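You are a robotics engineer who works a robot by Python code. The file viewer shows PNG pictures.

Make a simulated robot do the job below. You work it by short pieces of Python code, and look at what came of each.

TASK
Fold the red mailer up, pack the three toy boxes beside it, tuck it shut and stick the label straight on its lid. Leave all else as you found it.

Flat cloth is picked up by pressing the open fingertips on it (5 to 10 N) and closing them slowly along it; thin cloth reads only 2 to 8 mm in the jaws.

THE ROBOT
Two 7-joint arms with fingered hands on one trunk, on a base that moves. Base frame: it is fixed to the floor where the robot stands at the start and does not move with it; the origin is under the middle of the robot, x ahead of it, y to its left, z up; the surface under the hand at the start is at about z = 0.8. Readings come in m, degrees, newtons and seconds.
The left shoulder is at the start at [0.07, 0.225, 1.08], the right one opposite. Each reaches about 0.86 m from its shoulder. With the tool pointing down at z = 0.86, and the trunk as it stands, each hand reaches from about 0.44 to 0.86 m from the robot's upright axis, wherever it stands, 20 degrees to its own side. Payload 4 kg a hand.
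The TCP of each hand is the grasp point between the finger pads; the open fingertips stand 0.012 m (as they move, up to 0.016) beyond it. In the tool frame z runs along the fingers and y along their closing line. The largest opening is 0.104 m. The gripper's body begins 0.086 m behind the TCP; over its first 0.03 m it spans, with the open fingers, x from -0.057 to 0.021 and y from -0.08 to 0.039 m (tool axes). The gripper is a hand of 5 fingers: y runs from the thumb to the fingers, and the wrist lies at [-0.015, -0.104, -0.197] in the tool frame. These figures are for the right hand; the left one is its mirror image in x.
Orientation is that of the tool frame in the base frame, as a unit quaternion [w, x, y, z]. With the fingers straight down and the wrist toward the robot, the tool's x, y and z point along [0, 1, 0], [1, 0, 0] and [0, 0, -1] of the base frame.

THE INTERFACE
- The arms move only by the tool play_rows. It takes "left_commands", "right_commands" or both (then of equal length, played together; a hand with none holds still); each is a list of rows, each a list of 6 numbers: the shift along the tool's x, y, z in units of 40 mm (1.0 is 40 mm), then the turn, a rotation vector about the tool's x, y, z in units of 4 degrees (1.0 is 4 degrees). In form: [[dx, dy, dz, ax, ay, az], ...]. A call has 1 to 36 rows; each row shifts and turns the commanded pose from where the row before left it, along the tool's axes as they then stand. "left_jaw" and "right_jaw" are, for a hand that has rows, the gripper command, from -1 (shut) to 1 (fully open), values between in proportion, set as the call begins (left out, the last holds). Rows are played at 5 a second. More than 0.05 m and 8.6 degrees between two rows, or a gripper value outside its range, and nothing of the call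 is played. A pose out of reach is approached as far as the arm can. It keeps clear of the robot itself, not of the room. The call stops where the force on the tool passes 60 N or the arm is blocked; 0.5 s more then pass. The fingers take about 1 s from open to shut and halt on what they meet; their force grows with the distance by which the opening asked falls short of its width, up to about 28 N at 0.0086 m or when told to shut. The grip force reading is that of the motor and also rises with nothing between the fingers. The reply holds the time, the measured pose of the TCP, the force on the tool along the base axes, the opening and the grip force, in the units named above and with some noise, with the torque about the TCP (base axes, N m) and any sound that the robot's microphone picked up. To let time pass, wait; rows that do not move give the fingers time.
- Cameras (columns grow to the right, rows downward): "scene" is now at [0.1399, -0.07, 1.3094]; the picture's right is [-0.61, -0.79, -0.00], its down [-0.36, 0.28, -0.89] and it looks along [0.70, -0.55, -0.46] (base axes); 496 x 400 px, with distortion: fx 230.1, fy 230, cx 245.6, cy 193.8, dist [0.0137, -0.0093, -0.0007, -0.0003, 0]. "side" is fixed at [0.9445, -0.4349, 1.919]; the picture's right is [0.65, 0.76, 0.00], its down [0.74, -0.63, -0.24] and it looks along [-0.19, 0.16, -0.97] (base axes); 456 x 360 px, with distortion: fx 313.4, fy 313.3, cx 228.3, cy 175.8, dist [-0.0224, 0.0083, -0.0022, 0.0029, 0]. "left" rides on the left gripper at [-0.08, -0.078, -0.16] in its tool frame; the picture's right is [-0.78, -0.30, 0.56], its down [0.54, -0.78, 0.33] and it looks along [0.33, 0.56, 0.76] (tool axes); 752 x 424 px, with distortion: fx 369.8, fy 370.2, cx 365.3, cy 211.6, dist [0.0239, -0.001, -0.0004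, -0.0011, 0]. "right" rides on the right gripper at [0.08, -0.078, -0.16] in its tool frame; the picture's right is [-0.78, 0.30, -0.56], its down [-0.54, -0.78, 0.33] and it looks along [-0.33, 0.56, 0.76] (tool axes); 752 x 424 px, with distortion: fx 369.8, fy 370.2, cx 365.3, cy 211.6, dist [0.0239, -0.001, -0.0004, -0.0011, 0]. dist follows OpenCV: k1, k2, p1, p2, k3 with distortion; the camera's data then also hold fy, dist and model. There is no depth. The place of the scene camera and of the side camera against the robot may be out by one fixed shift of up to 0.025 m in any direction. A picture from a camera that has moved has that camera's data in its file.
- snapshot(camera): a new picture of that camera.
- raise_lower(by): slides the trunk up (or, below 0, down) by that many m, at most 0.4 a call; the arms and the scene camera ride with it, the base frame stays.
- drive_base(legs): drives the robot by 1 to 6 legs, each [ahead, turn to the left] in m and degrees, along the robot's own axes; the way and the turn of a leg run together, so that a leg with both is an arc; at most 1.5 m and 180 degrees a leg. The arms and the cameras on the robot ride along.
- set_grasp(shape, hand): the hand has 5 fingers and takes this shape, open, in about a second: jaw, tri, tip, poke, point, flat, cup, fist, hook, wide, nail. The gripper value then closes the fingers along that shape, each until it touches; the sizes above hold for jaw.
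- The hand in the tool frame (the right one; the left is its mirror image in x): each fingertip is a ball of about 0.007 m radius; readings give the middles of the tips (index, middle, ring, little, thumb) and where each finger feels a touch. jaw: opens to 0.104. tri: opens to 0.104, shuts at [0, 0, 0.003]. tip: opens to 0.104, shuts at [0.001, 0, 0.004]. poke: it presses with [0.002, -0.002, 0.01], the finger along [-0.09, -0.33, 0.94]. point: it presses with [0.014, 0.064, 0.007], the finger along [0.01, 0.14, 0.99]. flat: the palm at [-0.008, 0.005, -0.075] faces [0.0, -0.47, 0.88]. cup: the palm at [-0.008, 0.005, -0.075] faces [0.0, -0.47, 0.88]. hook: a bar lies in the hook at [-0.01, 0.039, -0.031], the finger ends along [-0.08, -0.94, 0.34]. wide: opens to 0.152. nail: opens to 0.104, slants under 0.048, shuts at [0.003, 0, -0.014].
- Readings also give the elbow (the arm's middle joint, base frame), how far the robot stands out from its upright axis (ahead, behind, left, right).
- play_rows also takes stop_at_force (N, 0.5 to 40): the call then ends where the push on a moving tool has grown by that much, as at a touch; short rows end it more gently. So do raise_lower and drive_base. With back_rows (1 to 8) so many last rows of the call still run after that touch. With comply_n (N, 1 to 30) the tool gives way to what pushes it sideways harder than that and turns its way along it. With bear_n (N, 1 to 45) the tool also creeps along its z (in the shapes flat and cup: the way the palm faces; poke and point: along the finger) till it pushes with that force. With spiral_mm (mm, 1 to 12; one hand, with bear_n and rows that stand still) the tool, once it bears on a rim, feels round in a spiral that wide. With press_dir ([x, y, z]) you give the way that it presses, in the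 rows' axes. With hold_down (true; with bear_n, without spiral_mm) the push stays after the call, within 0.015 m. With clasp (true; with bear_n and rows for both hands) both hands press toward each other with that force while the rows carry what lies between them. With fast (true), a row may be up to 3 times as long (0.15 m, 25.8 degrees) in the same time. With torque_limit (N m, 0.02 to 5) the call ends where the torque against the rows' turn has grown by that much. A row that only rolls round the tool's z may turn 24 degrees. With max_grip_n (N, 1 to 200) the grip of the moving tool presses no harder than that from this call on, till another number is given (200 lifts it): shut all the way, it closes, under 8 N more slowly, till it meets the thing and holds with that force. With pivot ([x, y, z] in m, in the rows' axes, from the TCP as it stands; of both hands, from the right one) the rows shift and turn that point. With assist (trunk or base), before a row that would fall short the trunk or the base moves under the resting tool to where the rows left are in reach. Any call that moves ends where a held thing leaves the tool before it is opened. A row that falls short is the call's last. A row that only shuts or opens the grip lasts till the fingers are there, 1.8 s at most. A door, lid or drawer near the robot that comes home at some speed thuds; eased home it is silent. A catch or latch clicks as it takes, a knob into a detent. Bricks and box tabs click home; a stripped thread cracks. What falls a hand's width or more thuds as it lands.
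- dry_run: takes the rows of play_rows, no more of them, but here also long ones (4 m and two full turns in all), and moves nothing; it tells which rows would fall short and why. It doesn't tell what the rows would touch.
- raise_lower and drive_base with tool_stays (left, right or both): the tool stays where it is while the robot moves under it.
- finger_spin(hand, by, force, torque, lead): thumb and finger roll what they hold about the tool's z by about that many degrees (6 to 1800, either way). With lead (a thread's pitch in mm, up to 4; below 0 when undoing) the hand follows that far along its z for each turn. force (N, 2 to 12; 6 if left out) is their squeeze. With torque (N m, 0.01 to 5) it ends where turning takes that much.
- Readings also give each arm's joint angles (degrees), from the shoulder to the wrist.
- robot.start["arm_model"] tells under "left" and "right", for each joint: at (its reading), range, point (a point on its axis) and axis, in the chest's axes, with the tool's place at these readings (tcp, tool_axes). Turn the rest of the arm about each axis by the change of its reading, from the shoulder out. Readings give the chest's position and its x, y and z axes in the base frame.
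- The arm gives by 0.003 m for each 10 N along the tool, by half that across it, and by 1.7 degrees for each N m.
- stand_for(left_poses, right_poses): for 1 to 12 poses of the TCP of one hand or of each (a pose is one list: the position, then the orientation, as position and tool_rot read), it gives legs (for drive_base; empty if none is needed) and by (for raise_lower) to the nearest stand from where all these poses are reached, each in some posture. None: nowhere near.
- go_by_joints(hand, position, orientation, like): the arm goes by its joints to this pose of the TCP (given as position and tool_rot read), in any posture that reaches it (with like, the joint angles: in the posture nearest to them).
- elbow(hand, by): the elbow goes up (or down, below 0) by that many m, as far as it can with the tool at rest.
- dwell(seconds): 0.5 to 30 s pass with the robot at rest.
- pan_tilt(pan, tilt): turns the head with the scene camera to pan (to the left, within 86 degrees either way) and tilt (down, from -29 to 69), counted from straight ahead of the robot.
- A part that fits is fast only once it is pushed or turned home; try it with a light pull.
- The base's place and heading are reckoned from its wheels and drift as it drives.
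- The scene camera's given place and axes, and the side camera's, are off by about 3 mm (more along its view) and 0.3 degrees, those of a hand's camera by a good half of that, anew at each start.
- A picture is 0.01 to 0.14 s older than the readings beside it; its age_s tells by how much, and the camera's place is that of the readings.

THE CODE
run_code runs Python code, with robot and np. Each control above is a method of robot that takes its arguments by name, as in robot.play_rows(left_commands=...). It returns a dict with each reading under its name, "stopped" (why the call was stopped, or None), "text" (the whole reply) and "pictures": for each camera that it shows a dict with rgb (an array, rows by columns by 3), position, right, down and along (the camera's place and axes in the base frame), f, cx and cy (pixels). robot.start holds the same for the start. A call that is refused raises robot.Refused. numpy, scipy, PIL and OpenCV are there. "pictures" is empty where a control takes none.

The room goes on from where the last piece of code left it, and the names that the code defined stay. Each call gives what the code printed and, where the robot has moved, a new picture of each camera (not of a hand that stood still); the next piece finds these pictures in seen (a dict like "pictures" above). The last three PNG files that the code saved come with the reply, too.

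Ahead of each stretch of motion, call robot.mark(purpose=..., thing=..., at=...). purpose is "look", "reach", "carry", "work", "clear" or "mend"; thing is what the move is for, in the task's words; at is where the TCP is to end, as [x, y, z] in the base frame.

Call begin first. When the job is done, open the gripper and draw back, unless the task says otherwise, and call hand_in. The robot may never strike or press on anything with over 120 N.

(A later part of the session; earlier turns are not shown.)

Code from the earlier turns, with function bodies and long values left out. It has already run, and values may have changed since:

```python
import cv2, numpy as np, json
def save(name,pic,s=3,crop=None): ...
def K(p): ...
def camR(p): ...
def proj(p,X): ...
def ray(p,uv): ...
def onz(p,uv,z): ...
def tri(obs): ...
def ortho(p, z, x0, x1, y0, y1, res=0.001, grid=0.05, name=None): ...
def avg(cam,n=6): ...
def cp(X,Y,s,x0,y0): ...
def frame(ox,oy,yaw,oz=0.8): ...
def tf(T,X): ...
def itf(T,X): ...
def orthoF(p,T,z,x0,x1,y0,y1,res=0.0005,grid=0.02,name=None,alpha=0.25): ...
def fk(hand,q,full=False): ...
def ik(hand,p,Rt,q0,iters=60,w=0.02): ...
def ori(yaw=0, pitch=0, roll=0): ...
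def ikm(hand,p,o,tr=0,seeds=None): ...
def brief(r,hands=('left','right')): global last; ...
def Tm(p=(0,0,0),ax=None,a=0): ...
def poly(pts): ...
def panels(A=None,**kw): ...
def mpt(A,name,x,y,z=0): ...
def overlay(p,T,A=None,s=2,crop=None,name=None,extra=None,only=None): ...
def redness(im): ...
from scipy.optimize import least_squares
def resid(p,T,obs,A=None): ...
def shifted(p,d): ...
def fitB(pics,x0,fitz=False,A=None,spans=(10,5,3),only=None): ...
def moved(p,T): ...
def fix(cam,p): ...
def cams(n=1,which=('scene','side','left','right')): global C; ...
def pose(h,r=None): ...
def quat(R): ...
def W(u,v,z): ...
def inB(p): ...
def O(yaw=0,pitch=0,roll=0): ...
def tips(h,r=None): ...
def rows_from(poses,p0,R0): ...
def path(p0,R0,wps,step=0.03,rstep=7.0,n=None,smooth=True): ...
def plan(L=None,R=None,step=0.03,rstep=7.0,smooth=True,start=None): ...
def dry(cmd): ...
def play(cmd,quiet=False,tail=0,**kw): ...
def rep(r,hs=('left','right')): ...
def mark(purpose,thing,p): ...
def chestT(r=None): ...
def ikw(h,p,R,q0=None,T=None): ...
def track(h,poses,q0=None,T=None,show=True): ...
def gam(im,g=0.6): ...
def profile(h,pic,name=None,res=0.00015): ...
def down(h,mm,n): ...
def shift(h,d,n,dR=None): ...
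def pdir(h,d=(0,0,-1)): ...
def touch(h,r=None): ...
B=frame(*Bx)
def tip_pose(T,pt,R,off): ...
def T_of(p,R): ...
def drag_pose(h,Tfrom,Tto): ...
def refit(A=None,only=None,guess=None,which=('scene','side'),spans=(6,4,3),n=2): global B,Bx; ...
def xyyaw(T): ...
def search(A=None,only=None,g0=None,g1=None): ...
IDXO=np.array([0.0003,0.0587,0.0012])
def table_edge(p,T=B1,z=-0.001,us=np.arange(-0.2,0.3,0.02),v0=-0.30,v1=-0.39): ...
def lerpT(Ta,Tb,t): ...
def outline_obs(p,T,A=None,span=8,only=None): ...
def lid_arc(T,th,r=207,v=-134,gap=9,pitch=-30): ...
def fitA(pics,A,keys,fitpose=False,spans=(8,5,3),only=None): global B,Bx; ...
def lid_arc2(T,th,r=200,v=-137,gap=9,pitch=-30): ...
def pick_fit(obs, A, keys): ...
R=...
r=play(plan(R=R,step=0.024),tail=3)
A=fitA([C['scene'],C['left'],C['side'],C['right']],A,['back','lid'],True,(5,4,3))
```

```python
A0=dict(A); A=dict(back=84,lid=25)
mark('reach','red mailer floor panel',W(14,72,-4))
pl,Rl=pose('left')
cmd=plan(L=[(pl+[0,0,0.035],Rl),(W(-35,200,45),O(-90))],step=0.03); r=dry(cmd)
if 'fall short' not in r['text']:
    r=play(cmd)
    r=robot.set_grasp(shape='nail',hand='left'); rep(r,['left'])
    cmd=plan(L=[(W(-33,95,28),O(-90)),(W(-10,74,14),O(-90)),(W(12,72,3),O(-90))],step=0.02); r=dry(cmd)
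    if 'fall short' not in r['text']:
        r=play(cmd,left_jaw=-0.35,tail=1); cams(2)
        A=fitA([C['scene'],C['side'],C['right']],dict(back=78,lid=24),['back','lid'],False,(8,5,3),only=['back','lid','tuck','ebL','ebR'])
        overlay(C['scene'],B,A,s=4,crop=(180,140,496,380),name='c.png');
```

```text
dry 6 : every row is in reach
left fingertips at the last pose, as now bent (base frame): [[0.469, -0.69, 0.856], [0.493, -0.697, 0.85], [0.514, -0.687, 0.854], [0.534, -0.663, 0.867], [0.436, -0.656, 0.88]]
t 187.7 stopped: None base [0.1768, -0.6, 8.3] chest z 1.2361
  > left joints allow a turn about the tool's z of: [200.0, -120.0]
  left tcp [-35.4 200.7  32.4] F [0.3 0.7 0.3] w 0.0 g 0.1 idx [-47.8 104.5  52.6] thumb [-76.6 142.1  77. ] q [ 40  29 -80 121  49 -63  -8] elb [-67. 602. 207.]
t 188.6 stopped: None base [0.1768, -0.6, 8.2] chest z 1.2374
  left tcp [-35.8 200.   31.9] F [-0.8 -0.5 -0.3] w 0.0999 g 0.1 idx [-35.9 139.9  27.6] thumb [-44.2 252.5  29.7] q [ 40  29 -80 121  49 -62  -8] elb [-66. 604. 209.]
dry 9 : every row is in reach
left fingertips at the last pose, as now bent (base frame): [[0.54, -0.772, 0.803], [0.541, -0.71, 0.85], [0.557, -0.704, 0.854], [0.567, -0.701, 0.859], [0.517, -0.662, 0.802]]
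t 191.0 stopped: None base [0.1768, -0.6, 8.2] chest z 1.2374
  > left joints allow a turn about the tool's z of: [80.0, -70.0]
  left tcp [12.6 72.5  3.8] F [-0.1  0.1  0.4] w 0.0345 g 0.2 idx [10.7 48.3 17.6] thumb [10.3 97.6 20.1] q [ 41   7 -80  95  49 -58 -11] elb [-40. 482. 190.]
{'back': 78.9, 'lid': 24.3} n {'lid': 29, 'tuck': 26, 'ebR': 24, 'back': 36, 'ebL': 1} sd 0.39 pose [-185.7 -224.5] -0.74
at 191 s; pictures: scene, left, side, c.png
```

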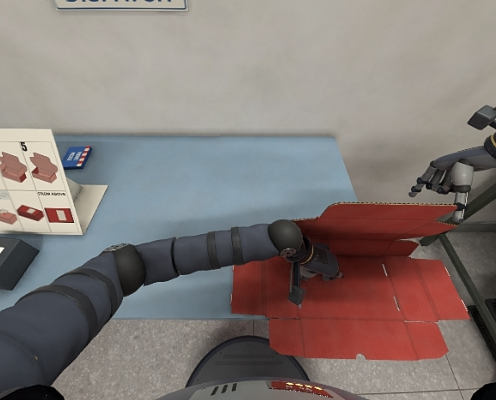

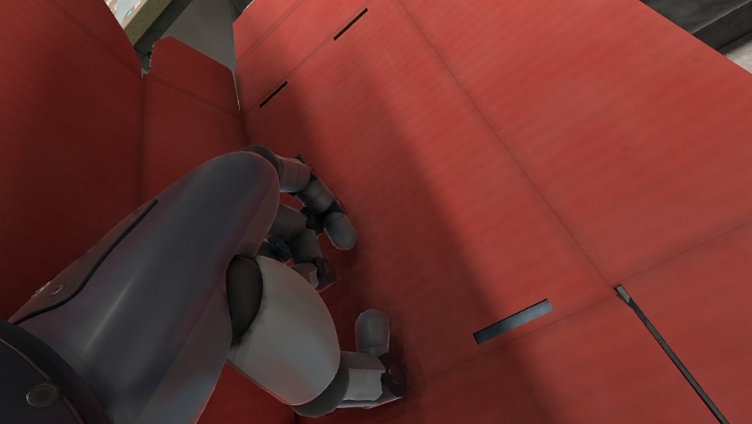

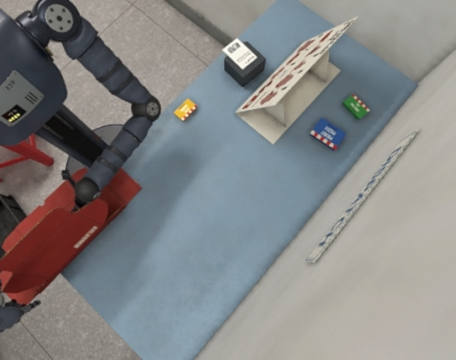

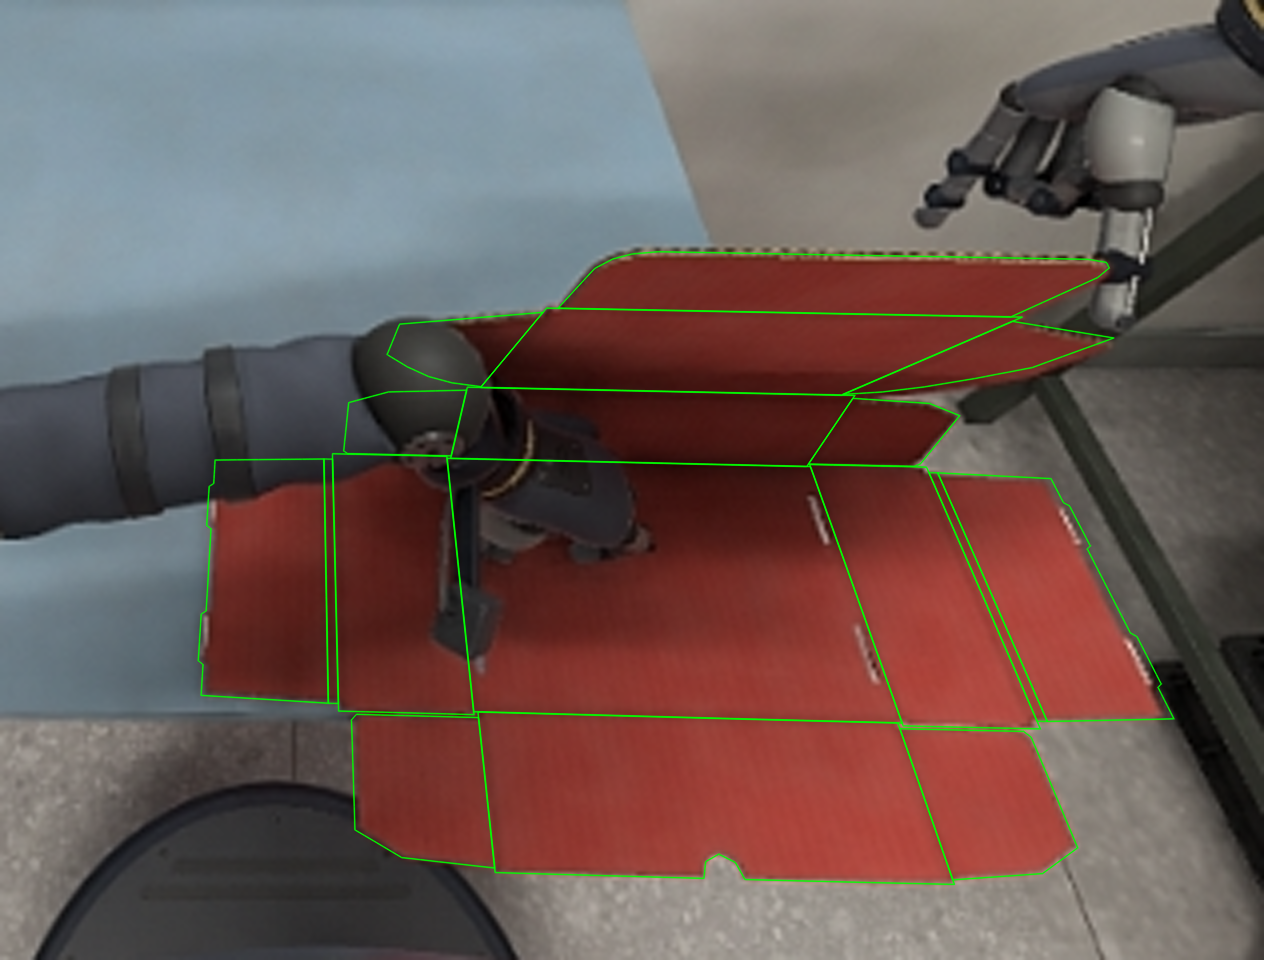

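```python
mark('work','red mailer floor panel',W(21,72,-5))
r=play(plan(L=[(W(21,72,-3),O(-90))],step=0.006),bear_n=10,tail=4,hold_down=True)
def ear_pt(name,wall_ang,phi,h=18,r=55,gap=9):
    s=1 if name[-1]=='L' else -1; f=np.radians(phi)
    wall='back' if name[1]=='b' else 'front'; Tw=panels({wall:wall_ang})[wall][0]
    x=h if wall=='back' else -h
    return tf(Tw,np.array([x,s*(123+r*np.cos(f)+gap*np.sin(f)),r*np.sin(f)-gap*np.cos(f)])/1000)*1000
RE=ori(0,-8,40)
for ph,wa in((0,76),(45,76),(90,74),(135,66)): print(ph,ear_pt('ebR',wa,ph).round())
mark('reach','red mailer rear right ear',tip_pose(B,(104,-180,17),RE,IDXO)[0])
R=[tip_pose(B,(150,-205,175),ori(0,-26,16),IDXO),tip_pose(B,(125,-218,90),ori(0,-14,34),IDXO),tip_pose(B,(108,-200,30),RE,IDXO),tip_pose(B,(103,-180,17),RE,IDXO)]
cmd=plan(R=R,step=0.025,rstep=6); r=dry(cmd)
track('right',R+[tip_pose(B,ear_pt('ebR',wa,ph),RE,IDXO) for ph,wa in((0,76),(45,76),(90,74),(135,66))]);
```

```text
t 192.4 stopped: None base [0.1768, -0.6, 8.2] chest z 1.2373
  > left_mean force: [-3.27, 2.15, 11.6]
  > left_still pressing with: 10
  > left_touch: [[-0.006, 0.0186, -0.0074], -, -, -, [0.0008, -0.0259, -0.007]]
  > right_mean force: [-0.03, 0.13, -0.05]
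  > left joints allow a turn about the tool's z of: [80.0, -70.0]
  left tcp [18.7 69.8 -6.6] F [-1.8  2.2 10.7] w 0.0334 g 0.1 idx [17.2 46.6  8.7] thumb [16.3 94.8  9.6] q [ 41   6 -81  92  49 -57 -13] elb [-40. 480. 190.]
0 [  92. -178.   16.]
45 [  52. -168.   26.]
90 [  31. -132.   33.]
135 [ 45. -90.  36.]
dry 11 : every row is in reach
right fingertips at the last pose, as now bent (base frame): [[0.651, -0.953, 0.818], [0.602, -1.002, 0.856], [0.602, -1.02, 0.852], [0.603, -1.032, 0.85], [0.537, -0.977, 0.831]]
[  98. -213.  201.] [ 19  88 -22  98 102 -74   9] 0.0 0.0 elb [-218. -323.  424.]
[  68. -227.  103.] [ 30  95 -65  90 147 -43 -32] 0.0 0.0 elb [-239. -324.  449.]
[  50. -206.   37.] [ 22  90 -71  87 162 -37 -59] 31.6 11.5 elb [-229. -324.  421.]
[  45. -186.   24.] [ -6  88 -44  90 162 -33 -60] 28.8 11.2 elb [-230. -323.  413.]
[  34. -184.   23.] [ -7  90 -46  91 162 -33 -64] 40.4 16.0 elb [-230. -324.  421.]
[  -6. -174.   33.] [  94  100 -143   99  162  -31  -57] 4.0 1.6 elb [-287. -322.  418.]
[ -27. -138.   40.] [  99  107 -145  108  146  -27  -43] 6.2 0.8 elb [-326. -314.  406.]
[-13. -97.  43.] [  95  101 -145  114  151  -17  -44] 2.4 0.3 elb [-292. -321.  416.]
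at 192 s; pictures: scene, left, side
```

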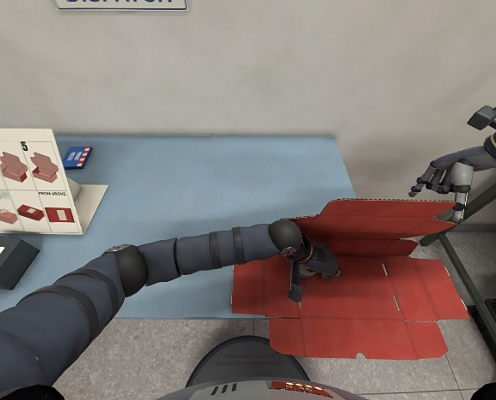

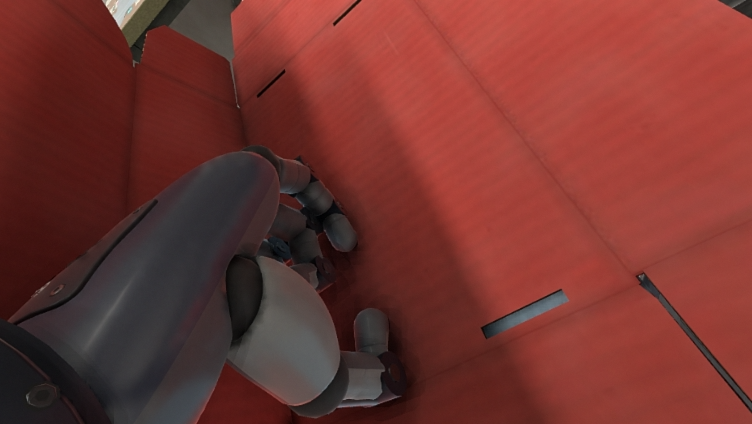

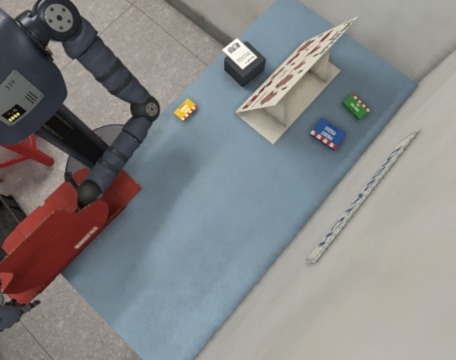

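```python
r=play(cmd); cams(2)
A=fitA([C['scene'],C['side'],C['left']],dict(back=77,lid=24),['back','lid'],False,(6,4,3),only=['back','lid','tuck','ebL','ebR'])
overlay(C['right'],B,A,s=2,name='a.png',extra=tips('right')); overlay(C['left'],B,A,s=2,name='b.png',extra=tips('right'))
print([inB(t).tolist() for t in tips('right')])
sweep=[(0,76),(20,76),(45,76),(70,75),(90,74),(112,71),(135,67)]
cmd=plan(R=[tip_pose(B,ear_pt('ebR',wa,ph),RE,IDXO) for ph,wa in sweep],step=0.012); r=dry(cmd)
```

```text
t 195.6 stopped: None base [0.1768, -0.6, 8.2] chest z 1.2353
  > left_still pressing with: 10
  > left_touch: [[-0.0055, 0.0207, -0.0061], -, -, -, [0.0002, -0.0254, -0.0076]]
  > right_touch: [[0.01, 0.0361, -0.04], -, -, -, -]
  > right joints allow a turn about the tool's z of: [200.0, -90.0]
  right tcp [  42.9 -185.6   22.5] F [-0.1  0.  -0.3] w 0.0992 g 0.1 idx [ 101.8 -178.9   15.2] thumb [ -16.5 -189.5   26.6] q [-22  39  29  91  90 -74 -17] elb [-321. -214.  196.]
{'back': 73.0, 'lid': 30.1} n {'lid': 6, 'tuck': 26, 'back': 12, 'ebL': 3, 'ebR': 14} sd 0.44 pose [-185.7 -224.5] -0.74
[[101.8, -178.9, 15.2], [44.7, -222.7, 52.6], [42.6, -240.7, 48.9], [43.2, -252.4, 46.6], [-16.5, -189.5, 26.6]]
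dry 12 : every row is in reach
right fingertips at the last pose, as now bent (base frame): [[0.584, -0.871, 0.838], [0.535, -0.921, 0.876], [0.535, -0.939, 0.872], [0.537, -0.951, 0.87], [0.47, -0.896, 0.851]]
at 196 s; pictures: scene, right, side, a.png, b.png
```

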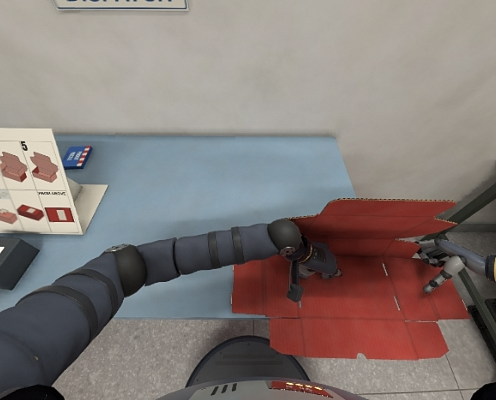

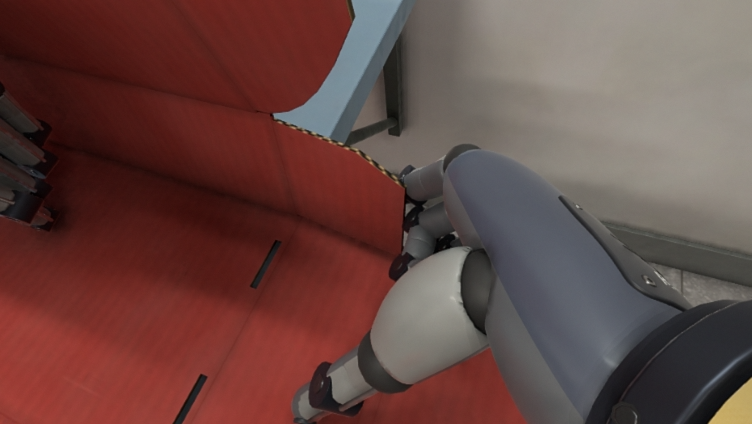

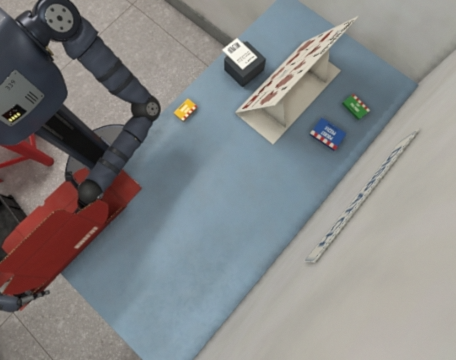

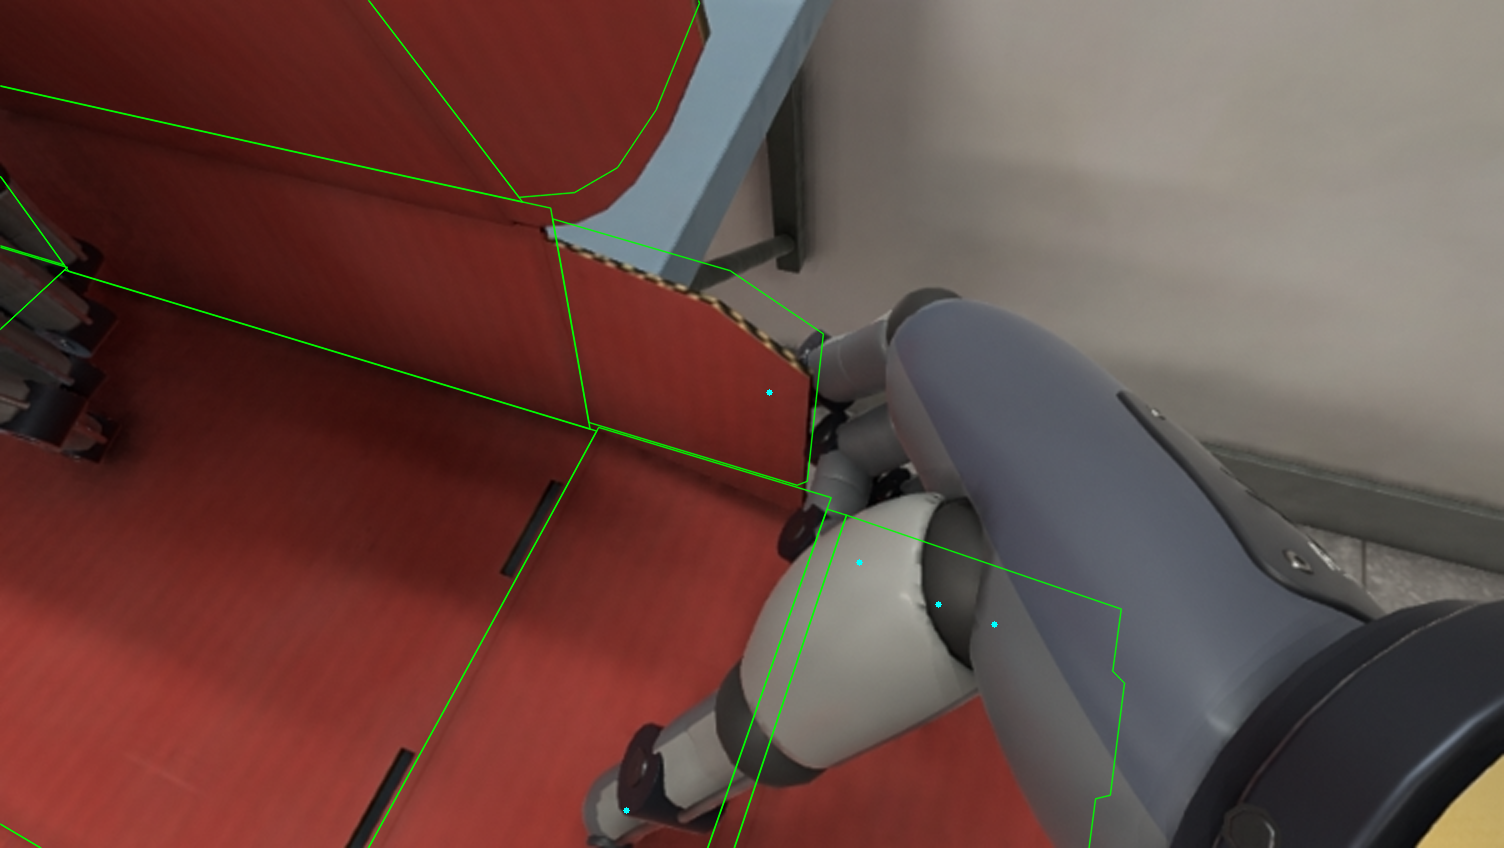

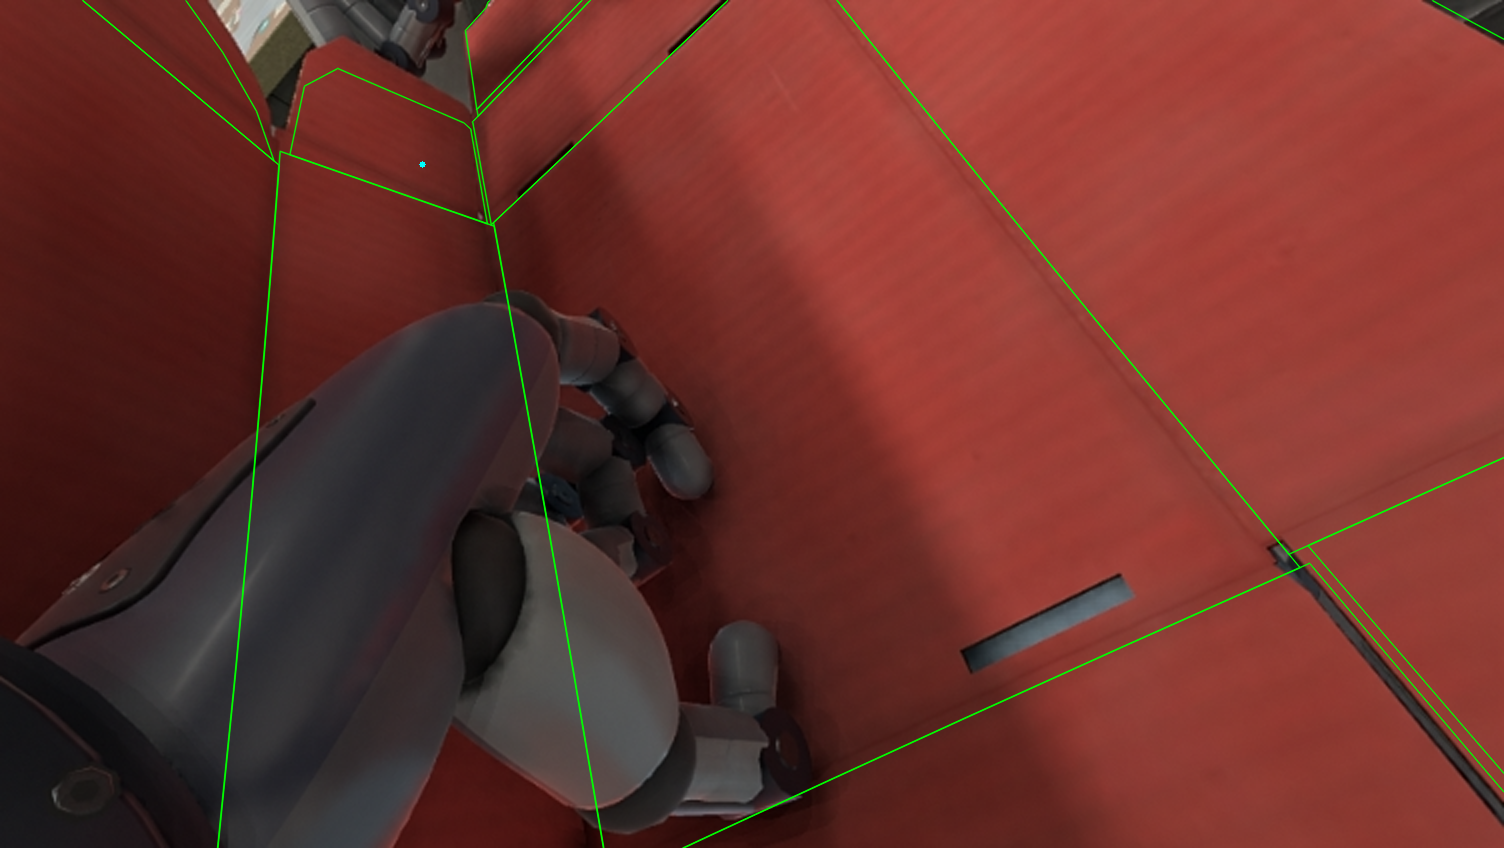

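```python
mark('work','red mailer rear right ear',tip_pose(B,ear_pt('ebR',67,135),RE,IDXO)[0])
r=play(cmd,tail=2); cams(2)
A=dict(back=72,lid=24,ebR=130)
overlay(C['right'],B,A,s=2,name='a.png',extra=tips('right')); overlay(C['left'],B,A,s=2,name='b.png',extra=tips('right')); overlay(C['scene'],B,A,s=5,crop=(260,160,496,380),name='c.png');
```

```text
t 198.9 stopped: None base [0.1768, -0.6, 8.3] chest z 1.2349
  > left_mean force: [-1.69, 1.62, 9.45]
  > left_still pressing with: 10
  > left_touch: [[-0.0049, 0.0207, -0.007], -, -, -, [0.0004, -0.0256, -0.0076]]
  > right_mean force: [-0.16, -0.37, 0.12]
  > right_touch: [[0.0027, 0.0552, 0.0111], -, -, -, -]
  > right joints allow a turn about the tool's z of: [160.0, -170.0]
  right tcp [-13.4 -96.9  44.1] F [-0.5  0.1  0.1] w 0.0918 g 0.0 idx [ 34.6 -88.4  35.9] thumb [ -72.7 -101.5   48.2] q [-36  31  32 115  84 -69  -7] elb [-394. -179.  201.]
at 204 s; pictures: scene, right, side, a.png, b.png, c.png
```

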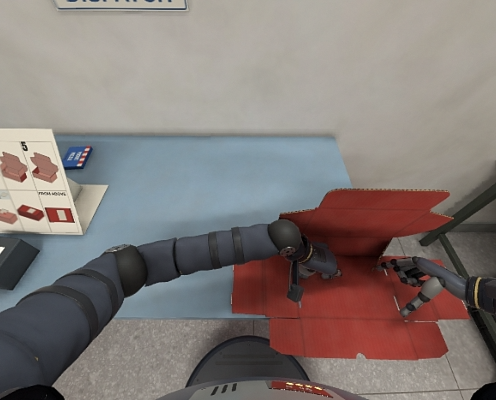

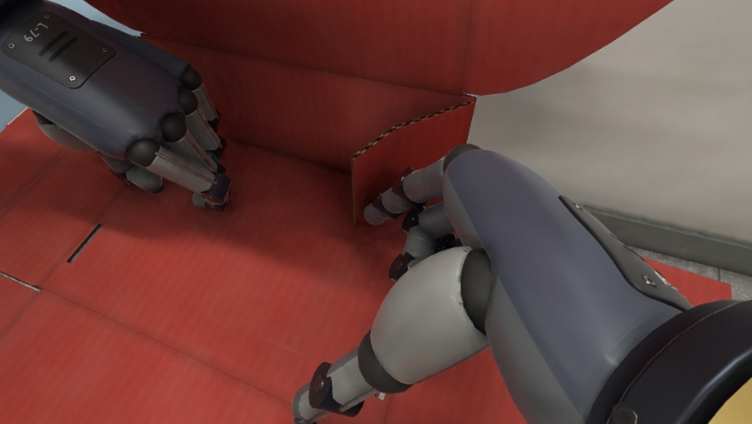

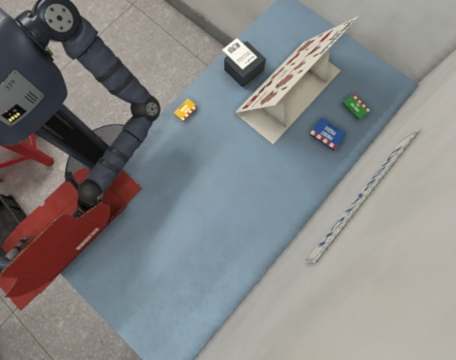

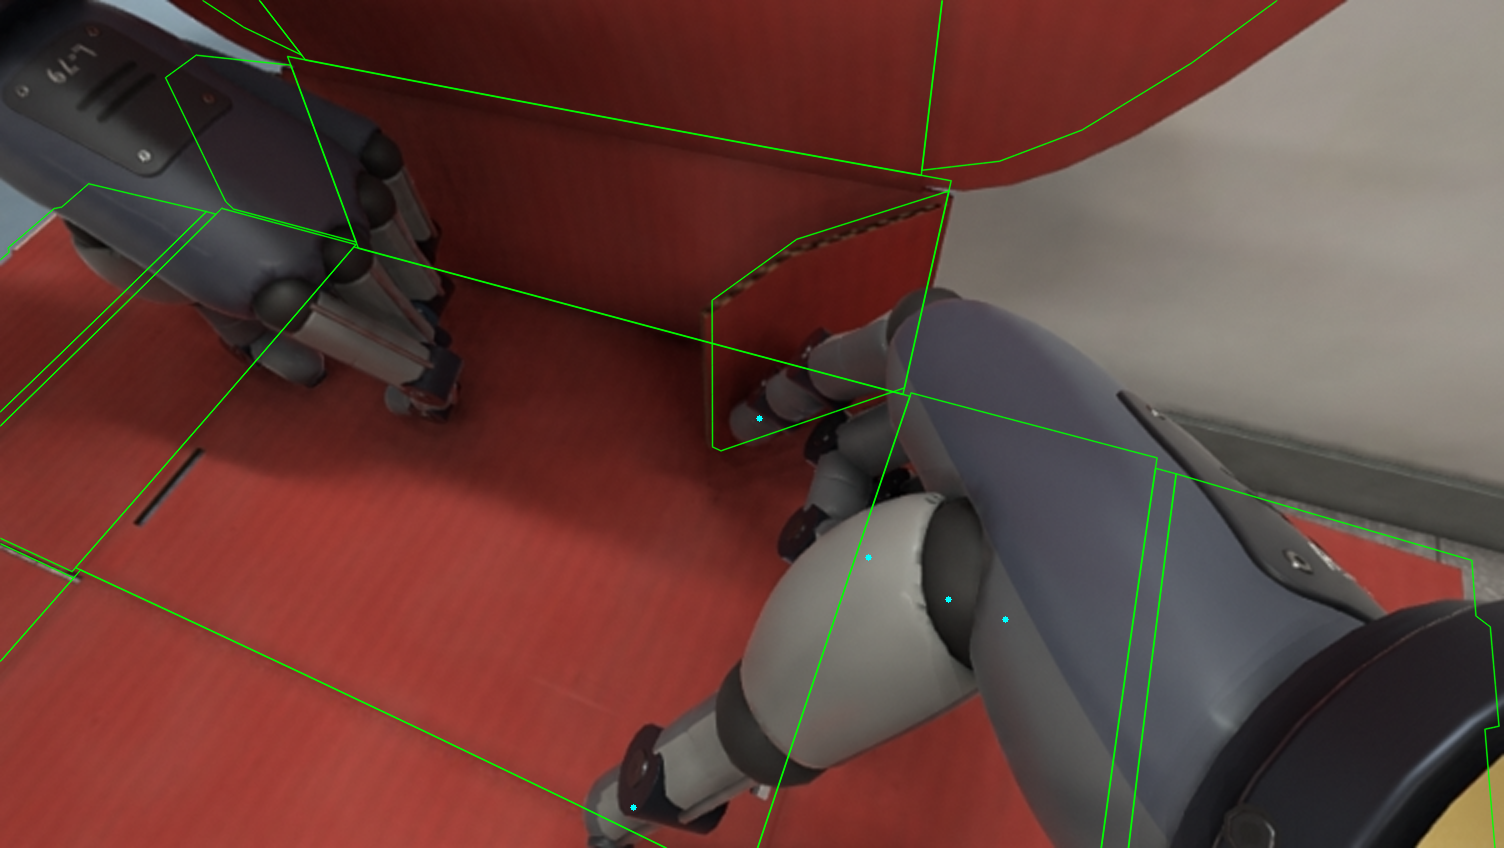

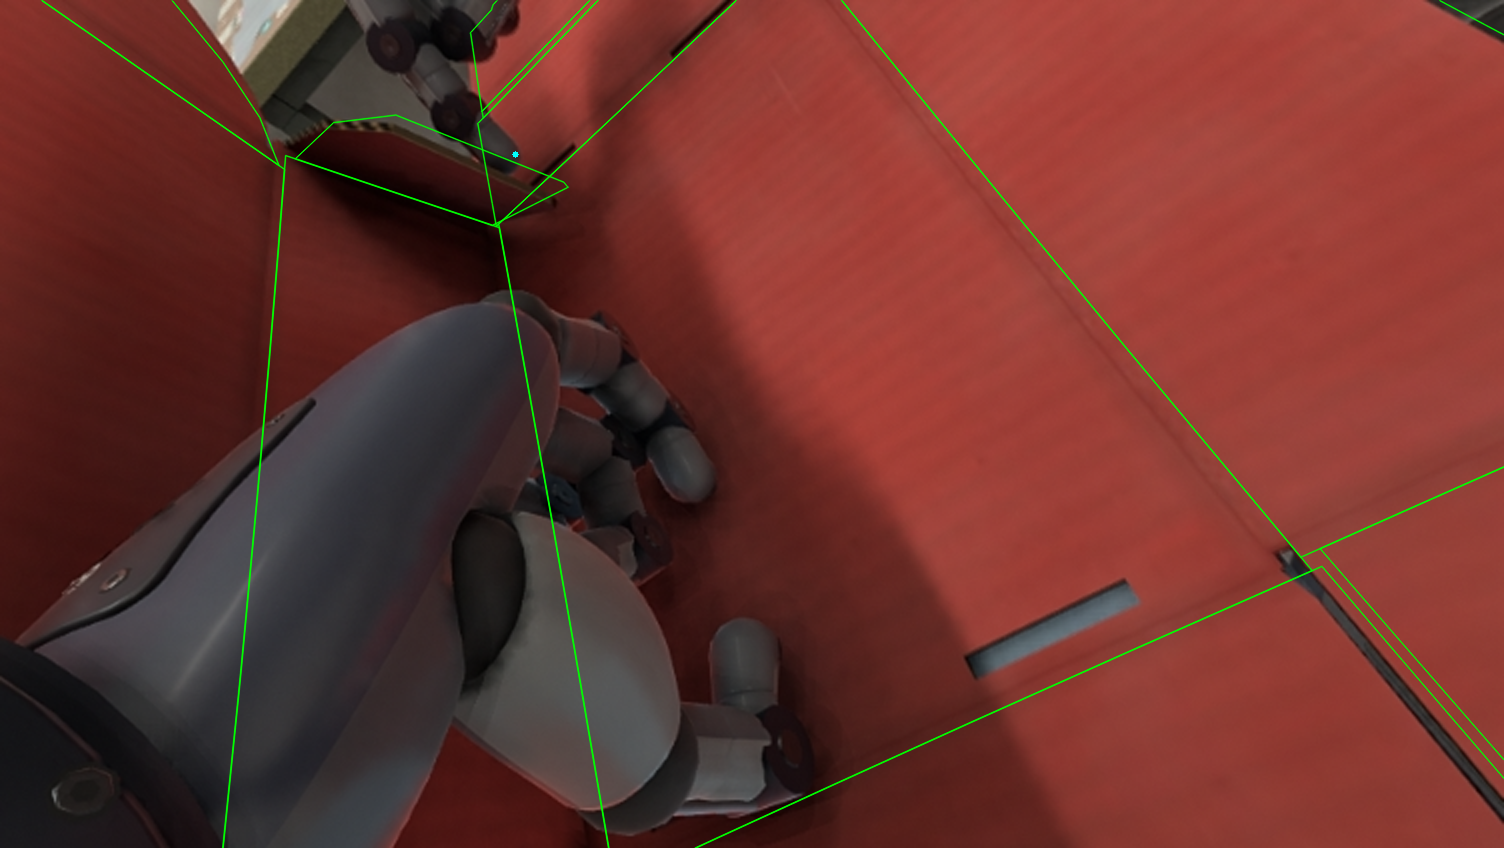

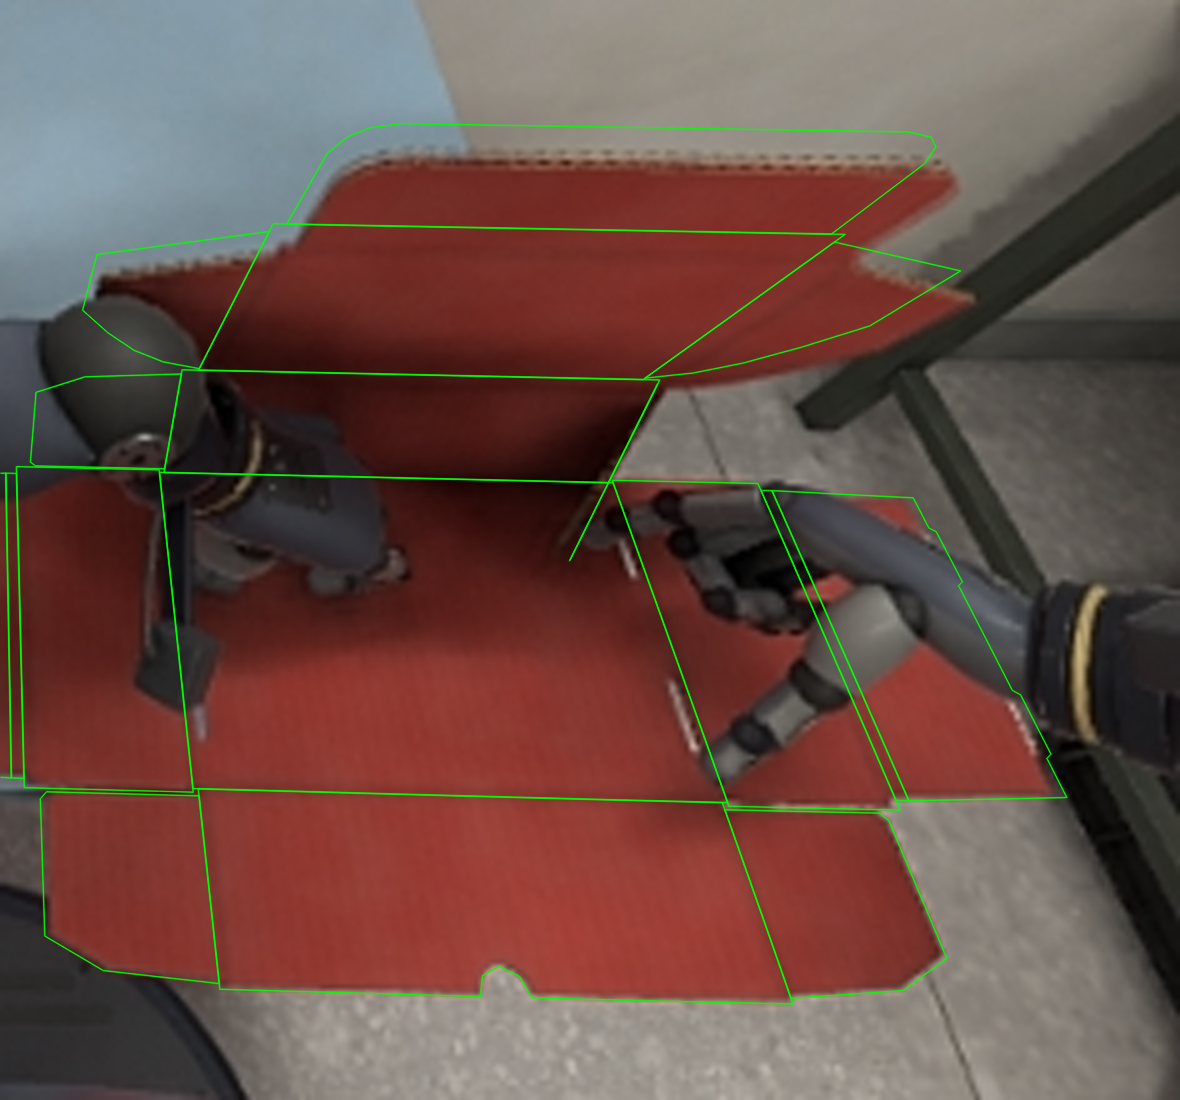

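```python
THB=np.array([0.0012,-0.0293,-0.0145])
def front_pt(th,r,v,gap=9):
    t=np.radians(th); return (-79-r*np.cos(t)-gap*np.sin(t),v,1+r*np.sin(t)-gap*np.cos(t))
for yw,v in((20,-45),(35,-45),(0,-45)):
    appr=[tip_pose(B,(12,-135,45),RE,IDXO),tip_pose(B,(-140,-130,70),ori(yw*0.5,12,20),THB),tip_pose(B,(-178,v-15,25),ori(yw,30,3),THB),tip_pose(B,(-176,v-8,-12),ori(yw,32),THB),tip_pose(B,(-146,v,-12),ori(yw,32),THB)]
    arc=[tip_pose(B,front_pt(t,rr,v),ori(yw,p),THB) for t,rr,p in((10,66,32),(30,65,28),(55,65,22),(80,65,16),(105,64,10),(125,63,4),(140,62,0))]
    print(yw); cmd=plan(R=appr+arc,step=0.025,rstep=7); r=dry(cmd)
```

```text
20
dry 19 : every row is in reach
right fingertips at the last pose, as now bent (base frame): [[0.568, -0.801, 0.831], [0.525, -0.834, 0.882], [0.529, -0.85, 0.89], [0.533, -0.86, 0.896], [0.471, -0.851, 0.833]]
35
dry 20 : every row is in reach
right fingertips at the last pose, as now bent (base frame): [[0.558, -0.784, 0.831], [0.523, -0.827, 0.882], [0.532, -0.841, 0.89], [0.538, -0.85, 0.896], [0.476, -0.857, 0.833]]
0
dry 19 : right hand would fall short: row 9, 10, 16 (row 9: the arm would meet the robot's body; short by 0.006 m and 1.0 degrees; another posture of the arm reaches the last pose; with assist the robot looks for a place from which the rows are in reach)
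right fingertips at the last pose, as now bent (base frame): [[0.577, -0.828, 0.831], [0.524, -0.843, 0.882], [0.523, -0.86, 0.89], [0.523, -0.871, 0.896], [0.468, -0.841, 0.833]]
at 207 s; pictures: scene, side
```

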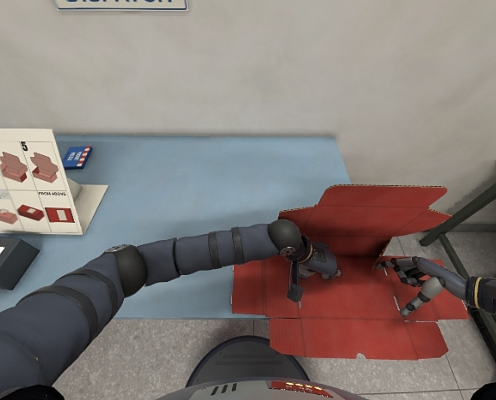

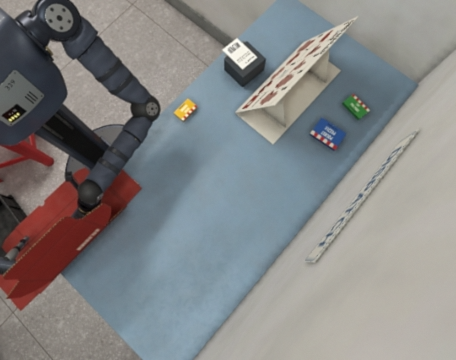

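```python
yw,v=20,-55
appr=[tip_pose(B,(12,-135,45),RE,IDXO),tip_pose(B,(-140,-135,70),ori(10,12,20),THB),tip_pose(B,(-178,v-15,25),ori(yw,30,3),THB),tip_pose(B,(-176,v-10,-12),ori(yw,32),THB)]
mark('reach','red mailer front wall',appr[-1][0])
cmd=plan(R=appr,step=0.022,rstep=6); r=dry(cmd)
if 'fall short' not in r['text']:
    r=play({k:x[:4] for k,x in cmd.items()})
    if not r['stopped']: r=play({k:x[4:] for k,x in cmd.items()},right_jaw=-0.15)
    cams(2); A=dict(back=78,lid=24,ebR=81)
    overlay(C['right'],B,A,s=2,name='a.png',extra=tips('right')); overlay(C['left'],B,A,s=2,name='b.png',extra=tips('right')); overlay(C['scene'],B,A,s=5,crop=(260,160,496,400),name='c.png');
```

```text
dry 13 : every row is in reach
right fingertips at the last pose, as now bent (base frame): [[0.43, -0.839, 0.814], [0.371, -0.88, 0.831], [0.372, -0.897, 0.836], [0.373, -0.909, 0.841], [0.348, -0.881, 0.76]]
t 209.6 stopped: None base [0.1768, -0.6, 8.3] chest z 1.2349
  > left_still pressing with: 10
  > left_touch: [[-0.0049, 0.021, -0.0071], -, -, -, -]
  > right joints allow a turn about the tool's z of: [160.0, -170.0]
  right tcp [ -64.6 -136.7   55.9] F [-0.   0.6 -0.4] w 0.0992 g 0.1 idx [  -6.4 -131.    54. ] thumb [-124.1 -140.5   54.2] q [-46  25  44 118  89 -69 -20] elb [-444. -151.  222.]
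t 211.9 stopped: None base [0.1768, -0.6, 8.2] chest z 1.2382
  > left_still pressing with: 10
  > left_touch: [[-0.0053, 0.0198, -0.0065], -, -, -, -]
  > right joints allow a turn about the tool's z of: [10.0, -280.0]
  right tcp [-145.2  -54.4   -8.7] F [-0.4 -0.1 -0.3] w 0.0434 g 0.1 idx [-128.4  -47.7   17.9] thumb [-176.2  -64.8  -11.8] q [ -62   -7   32  117  114  -51 -110] elb [-527.   26.  266.]
at 212 s; pictures: scene, right, side, a.png, b.png, c.png
```

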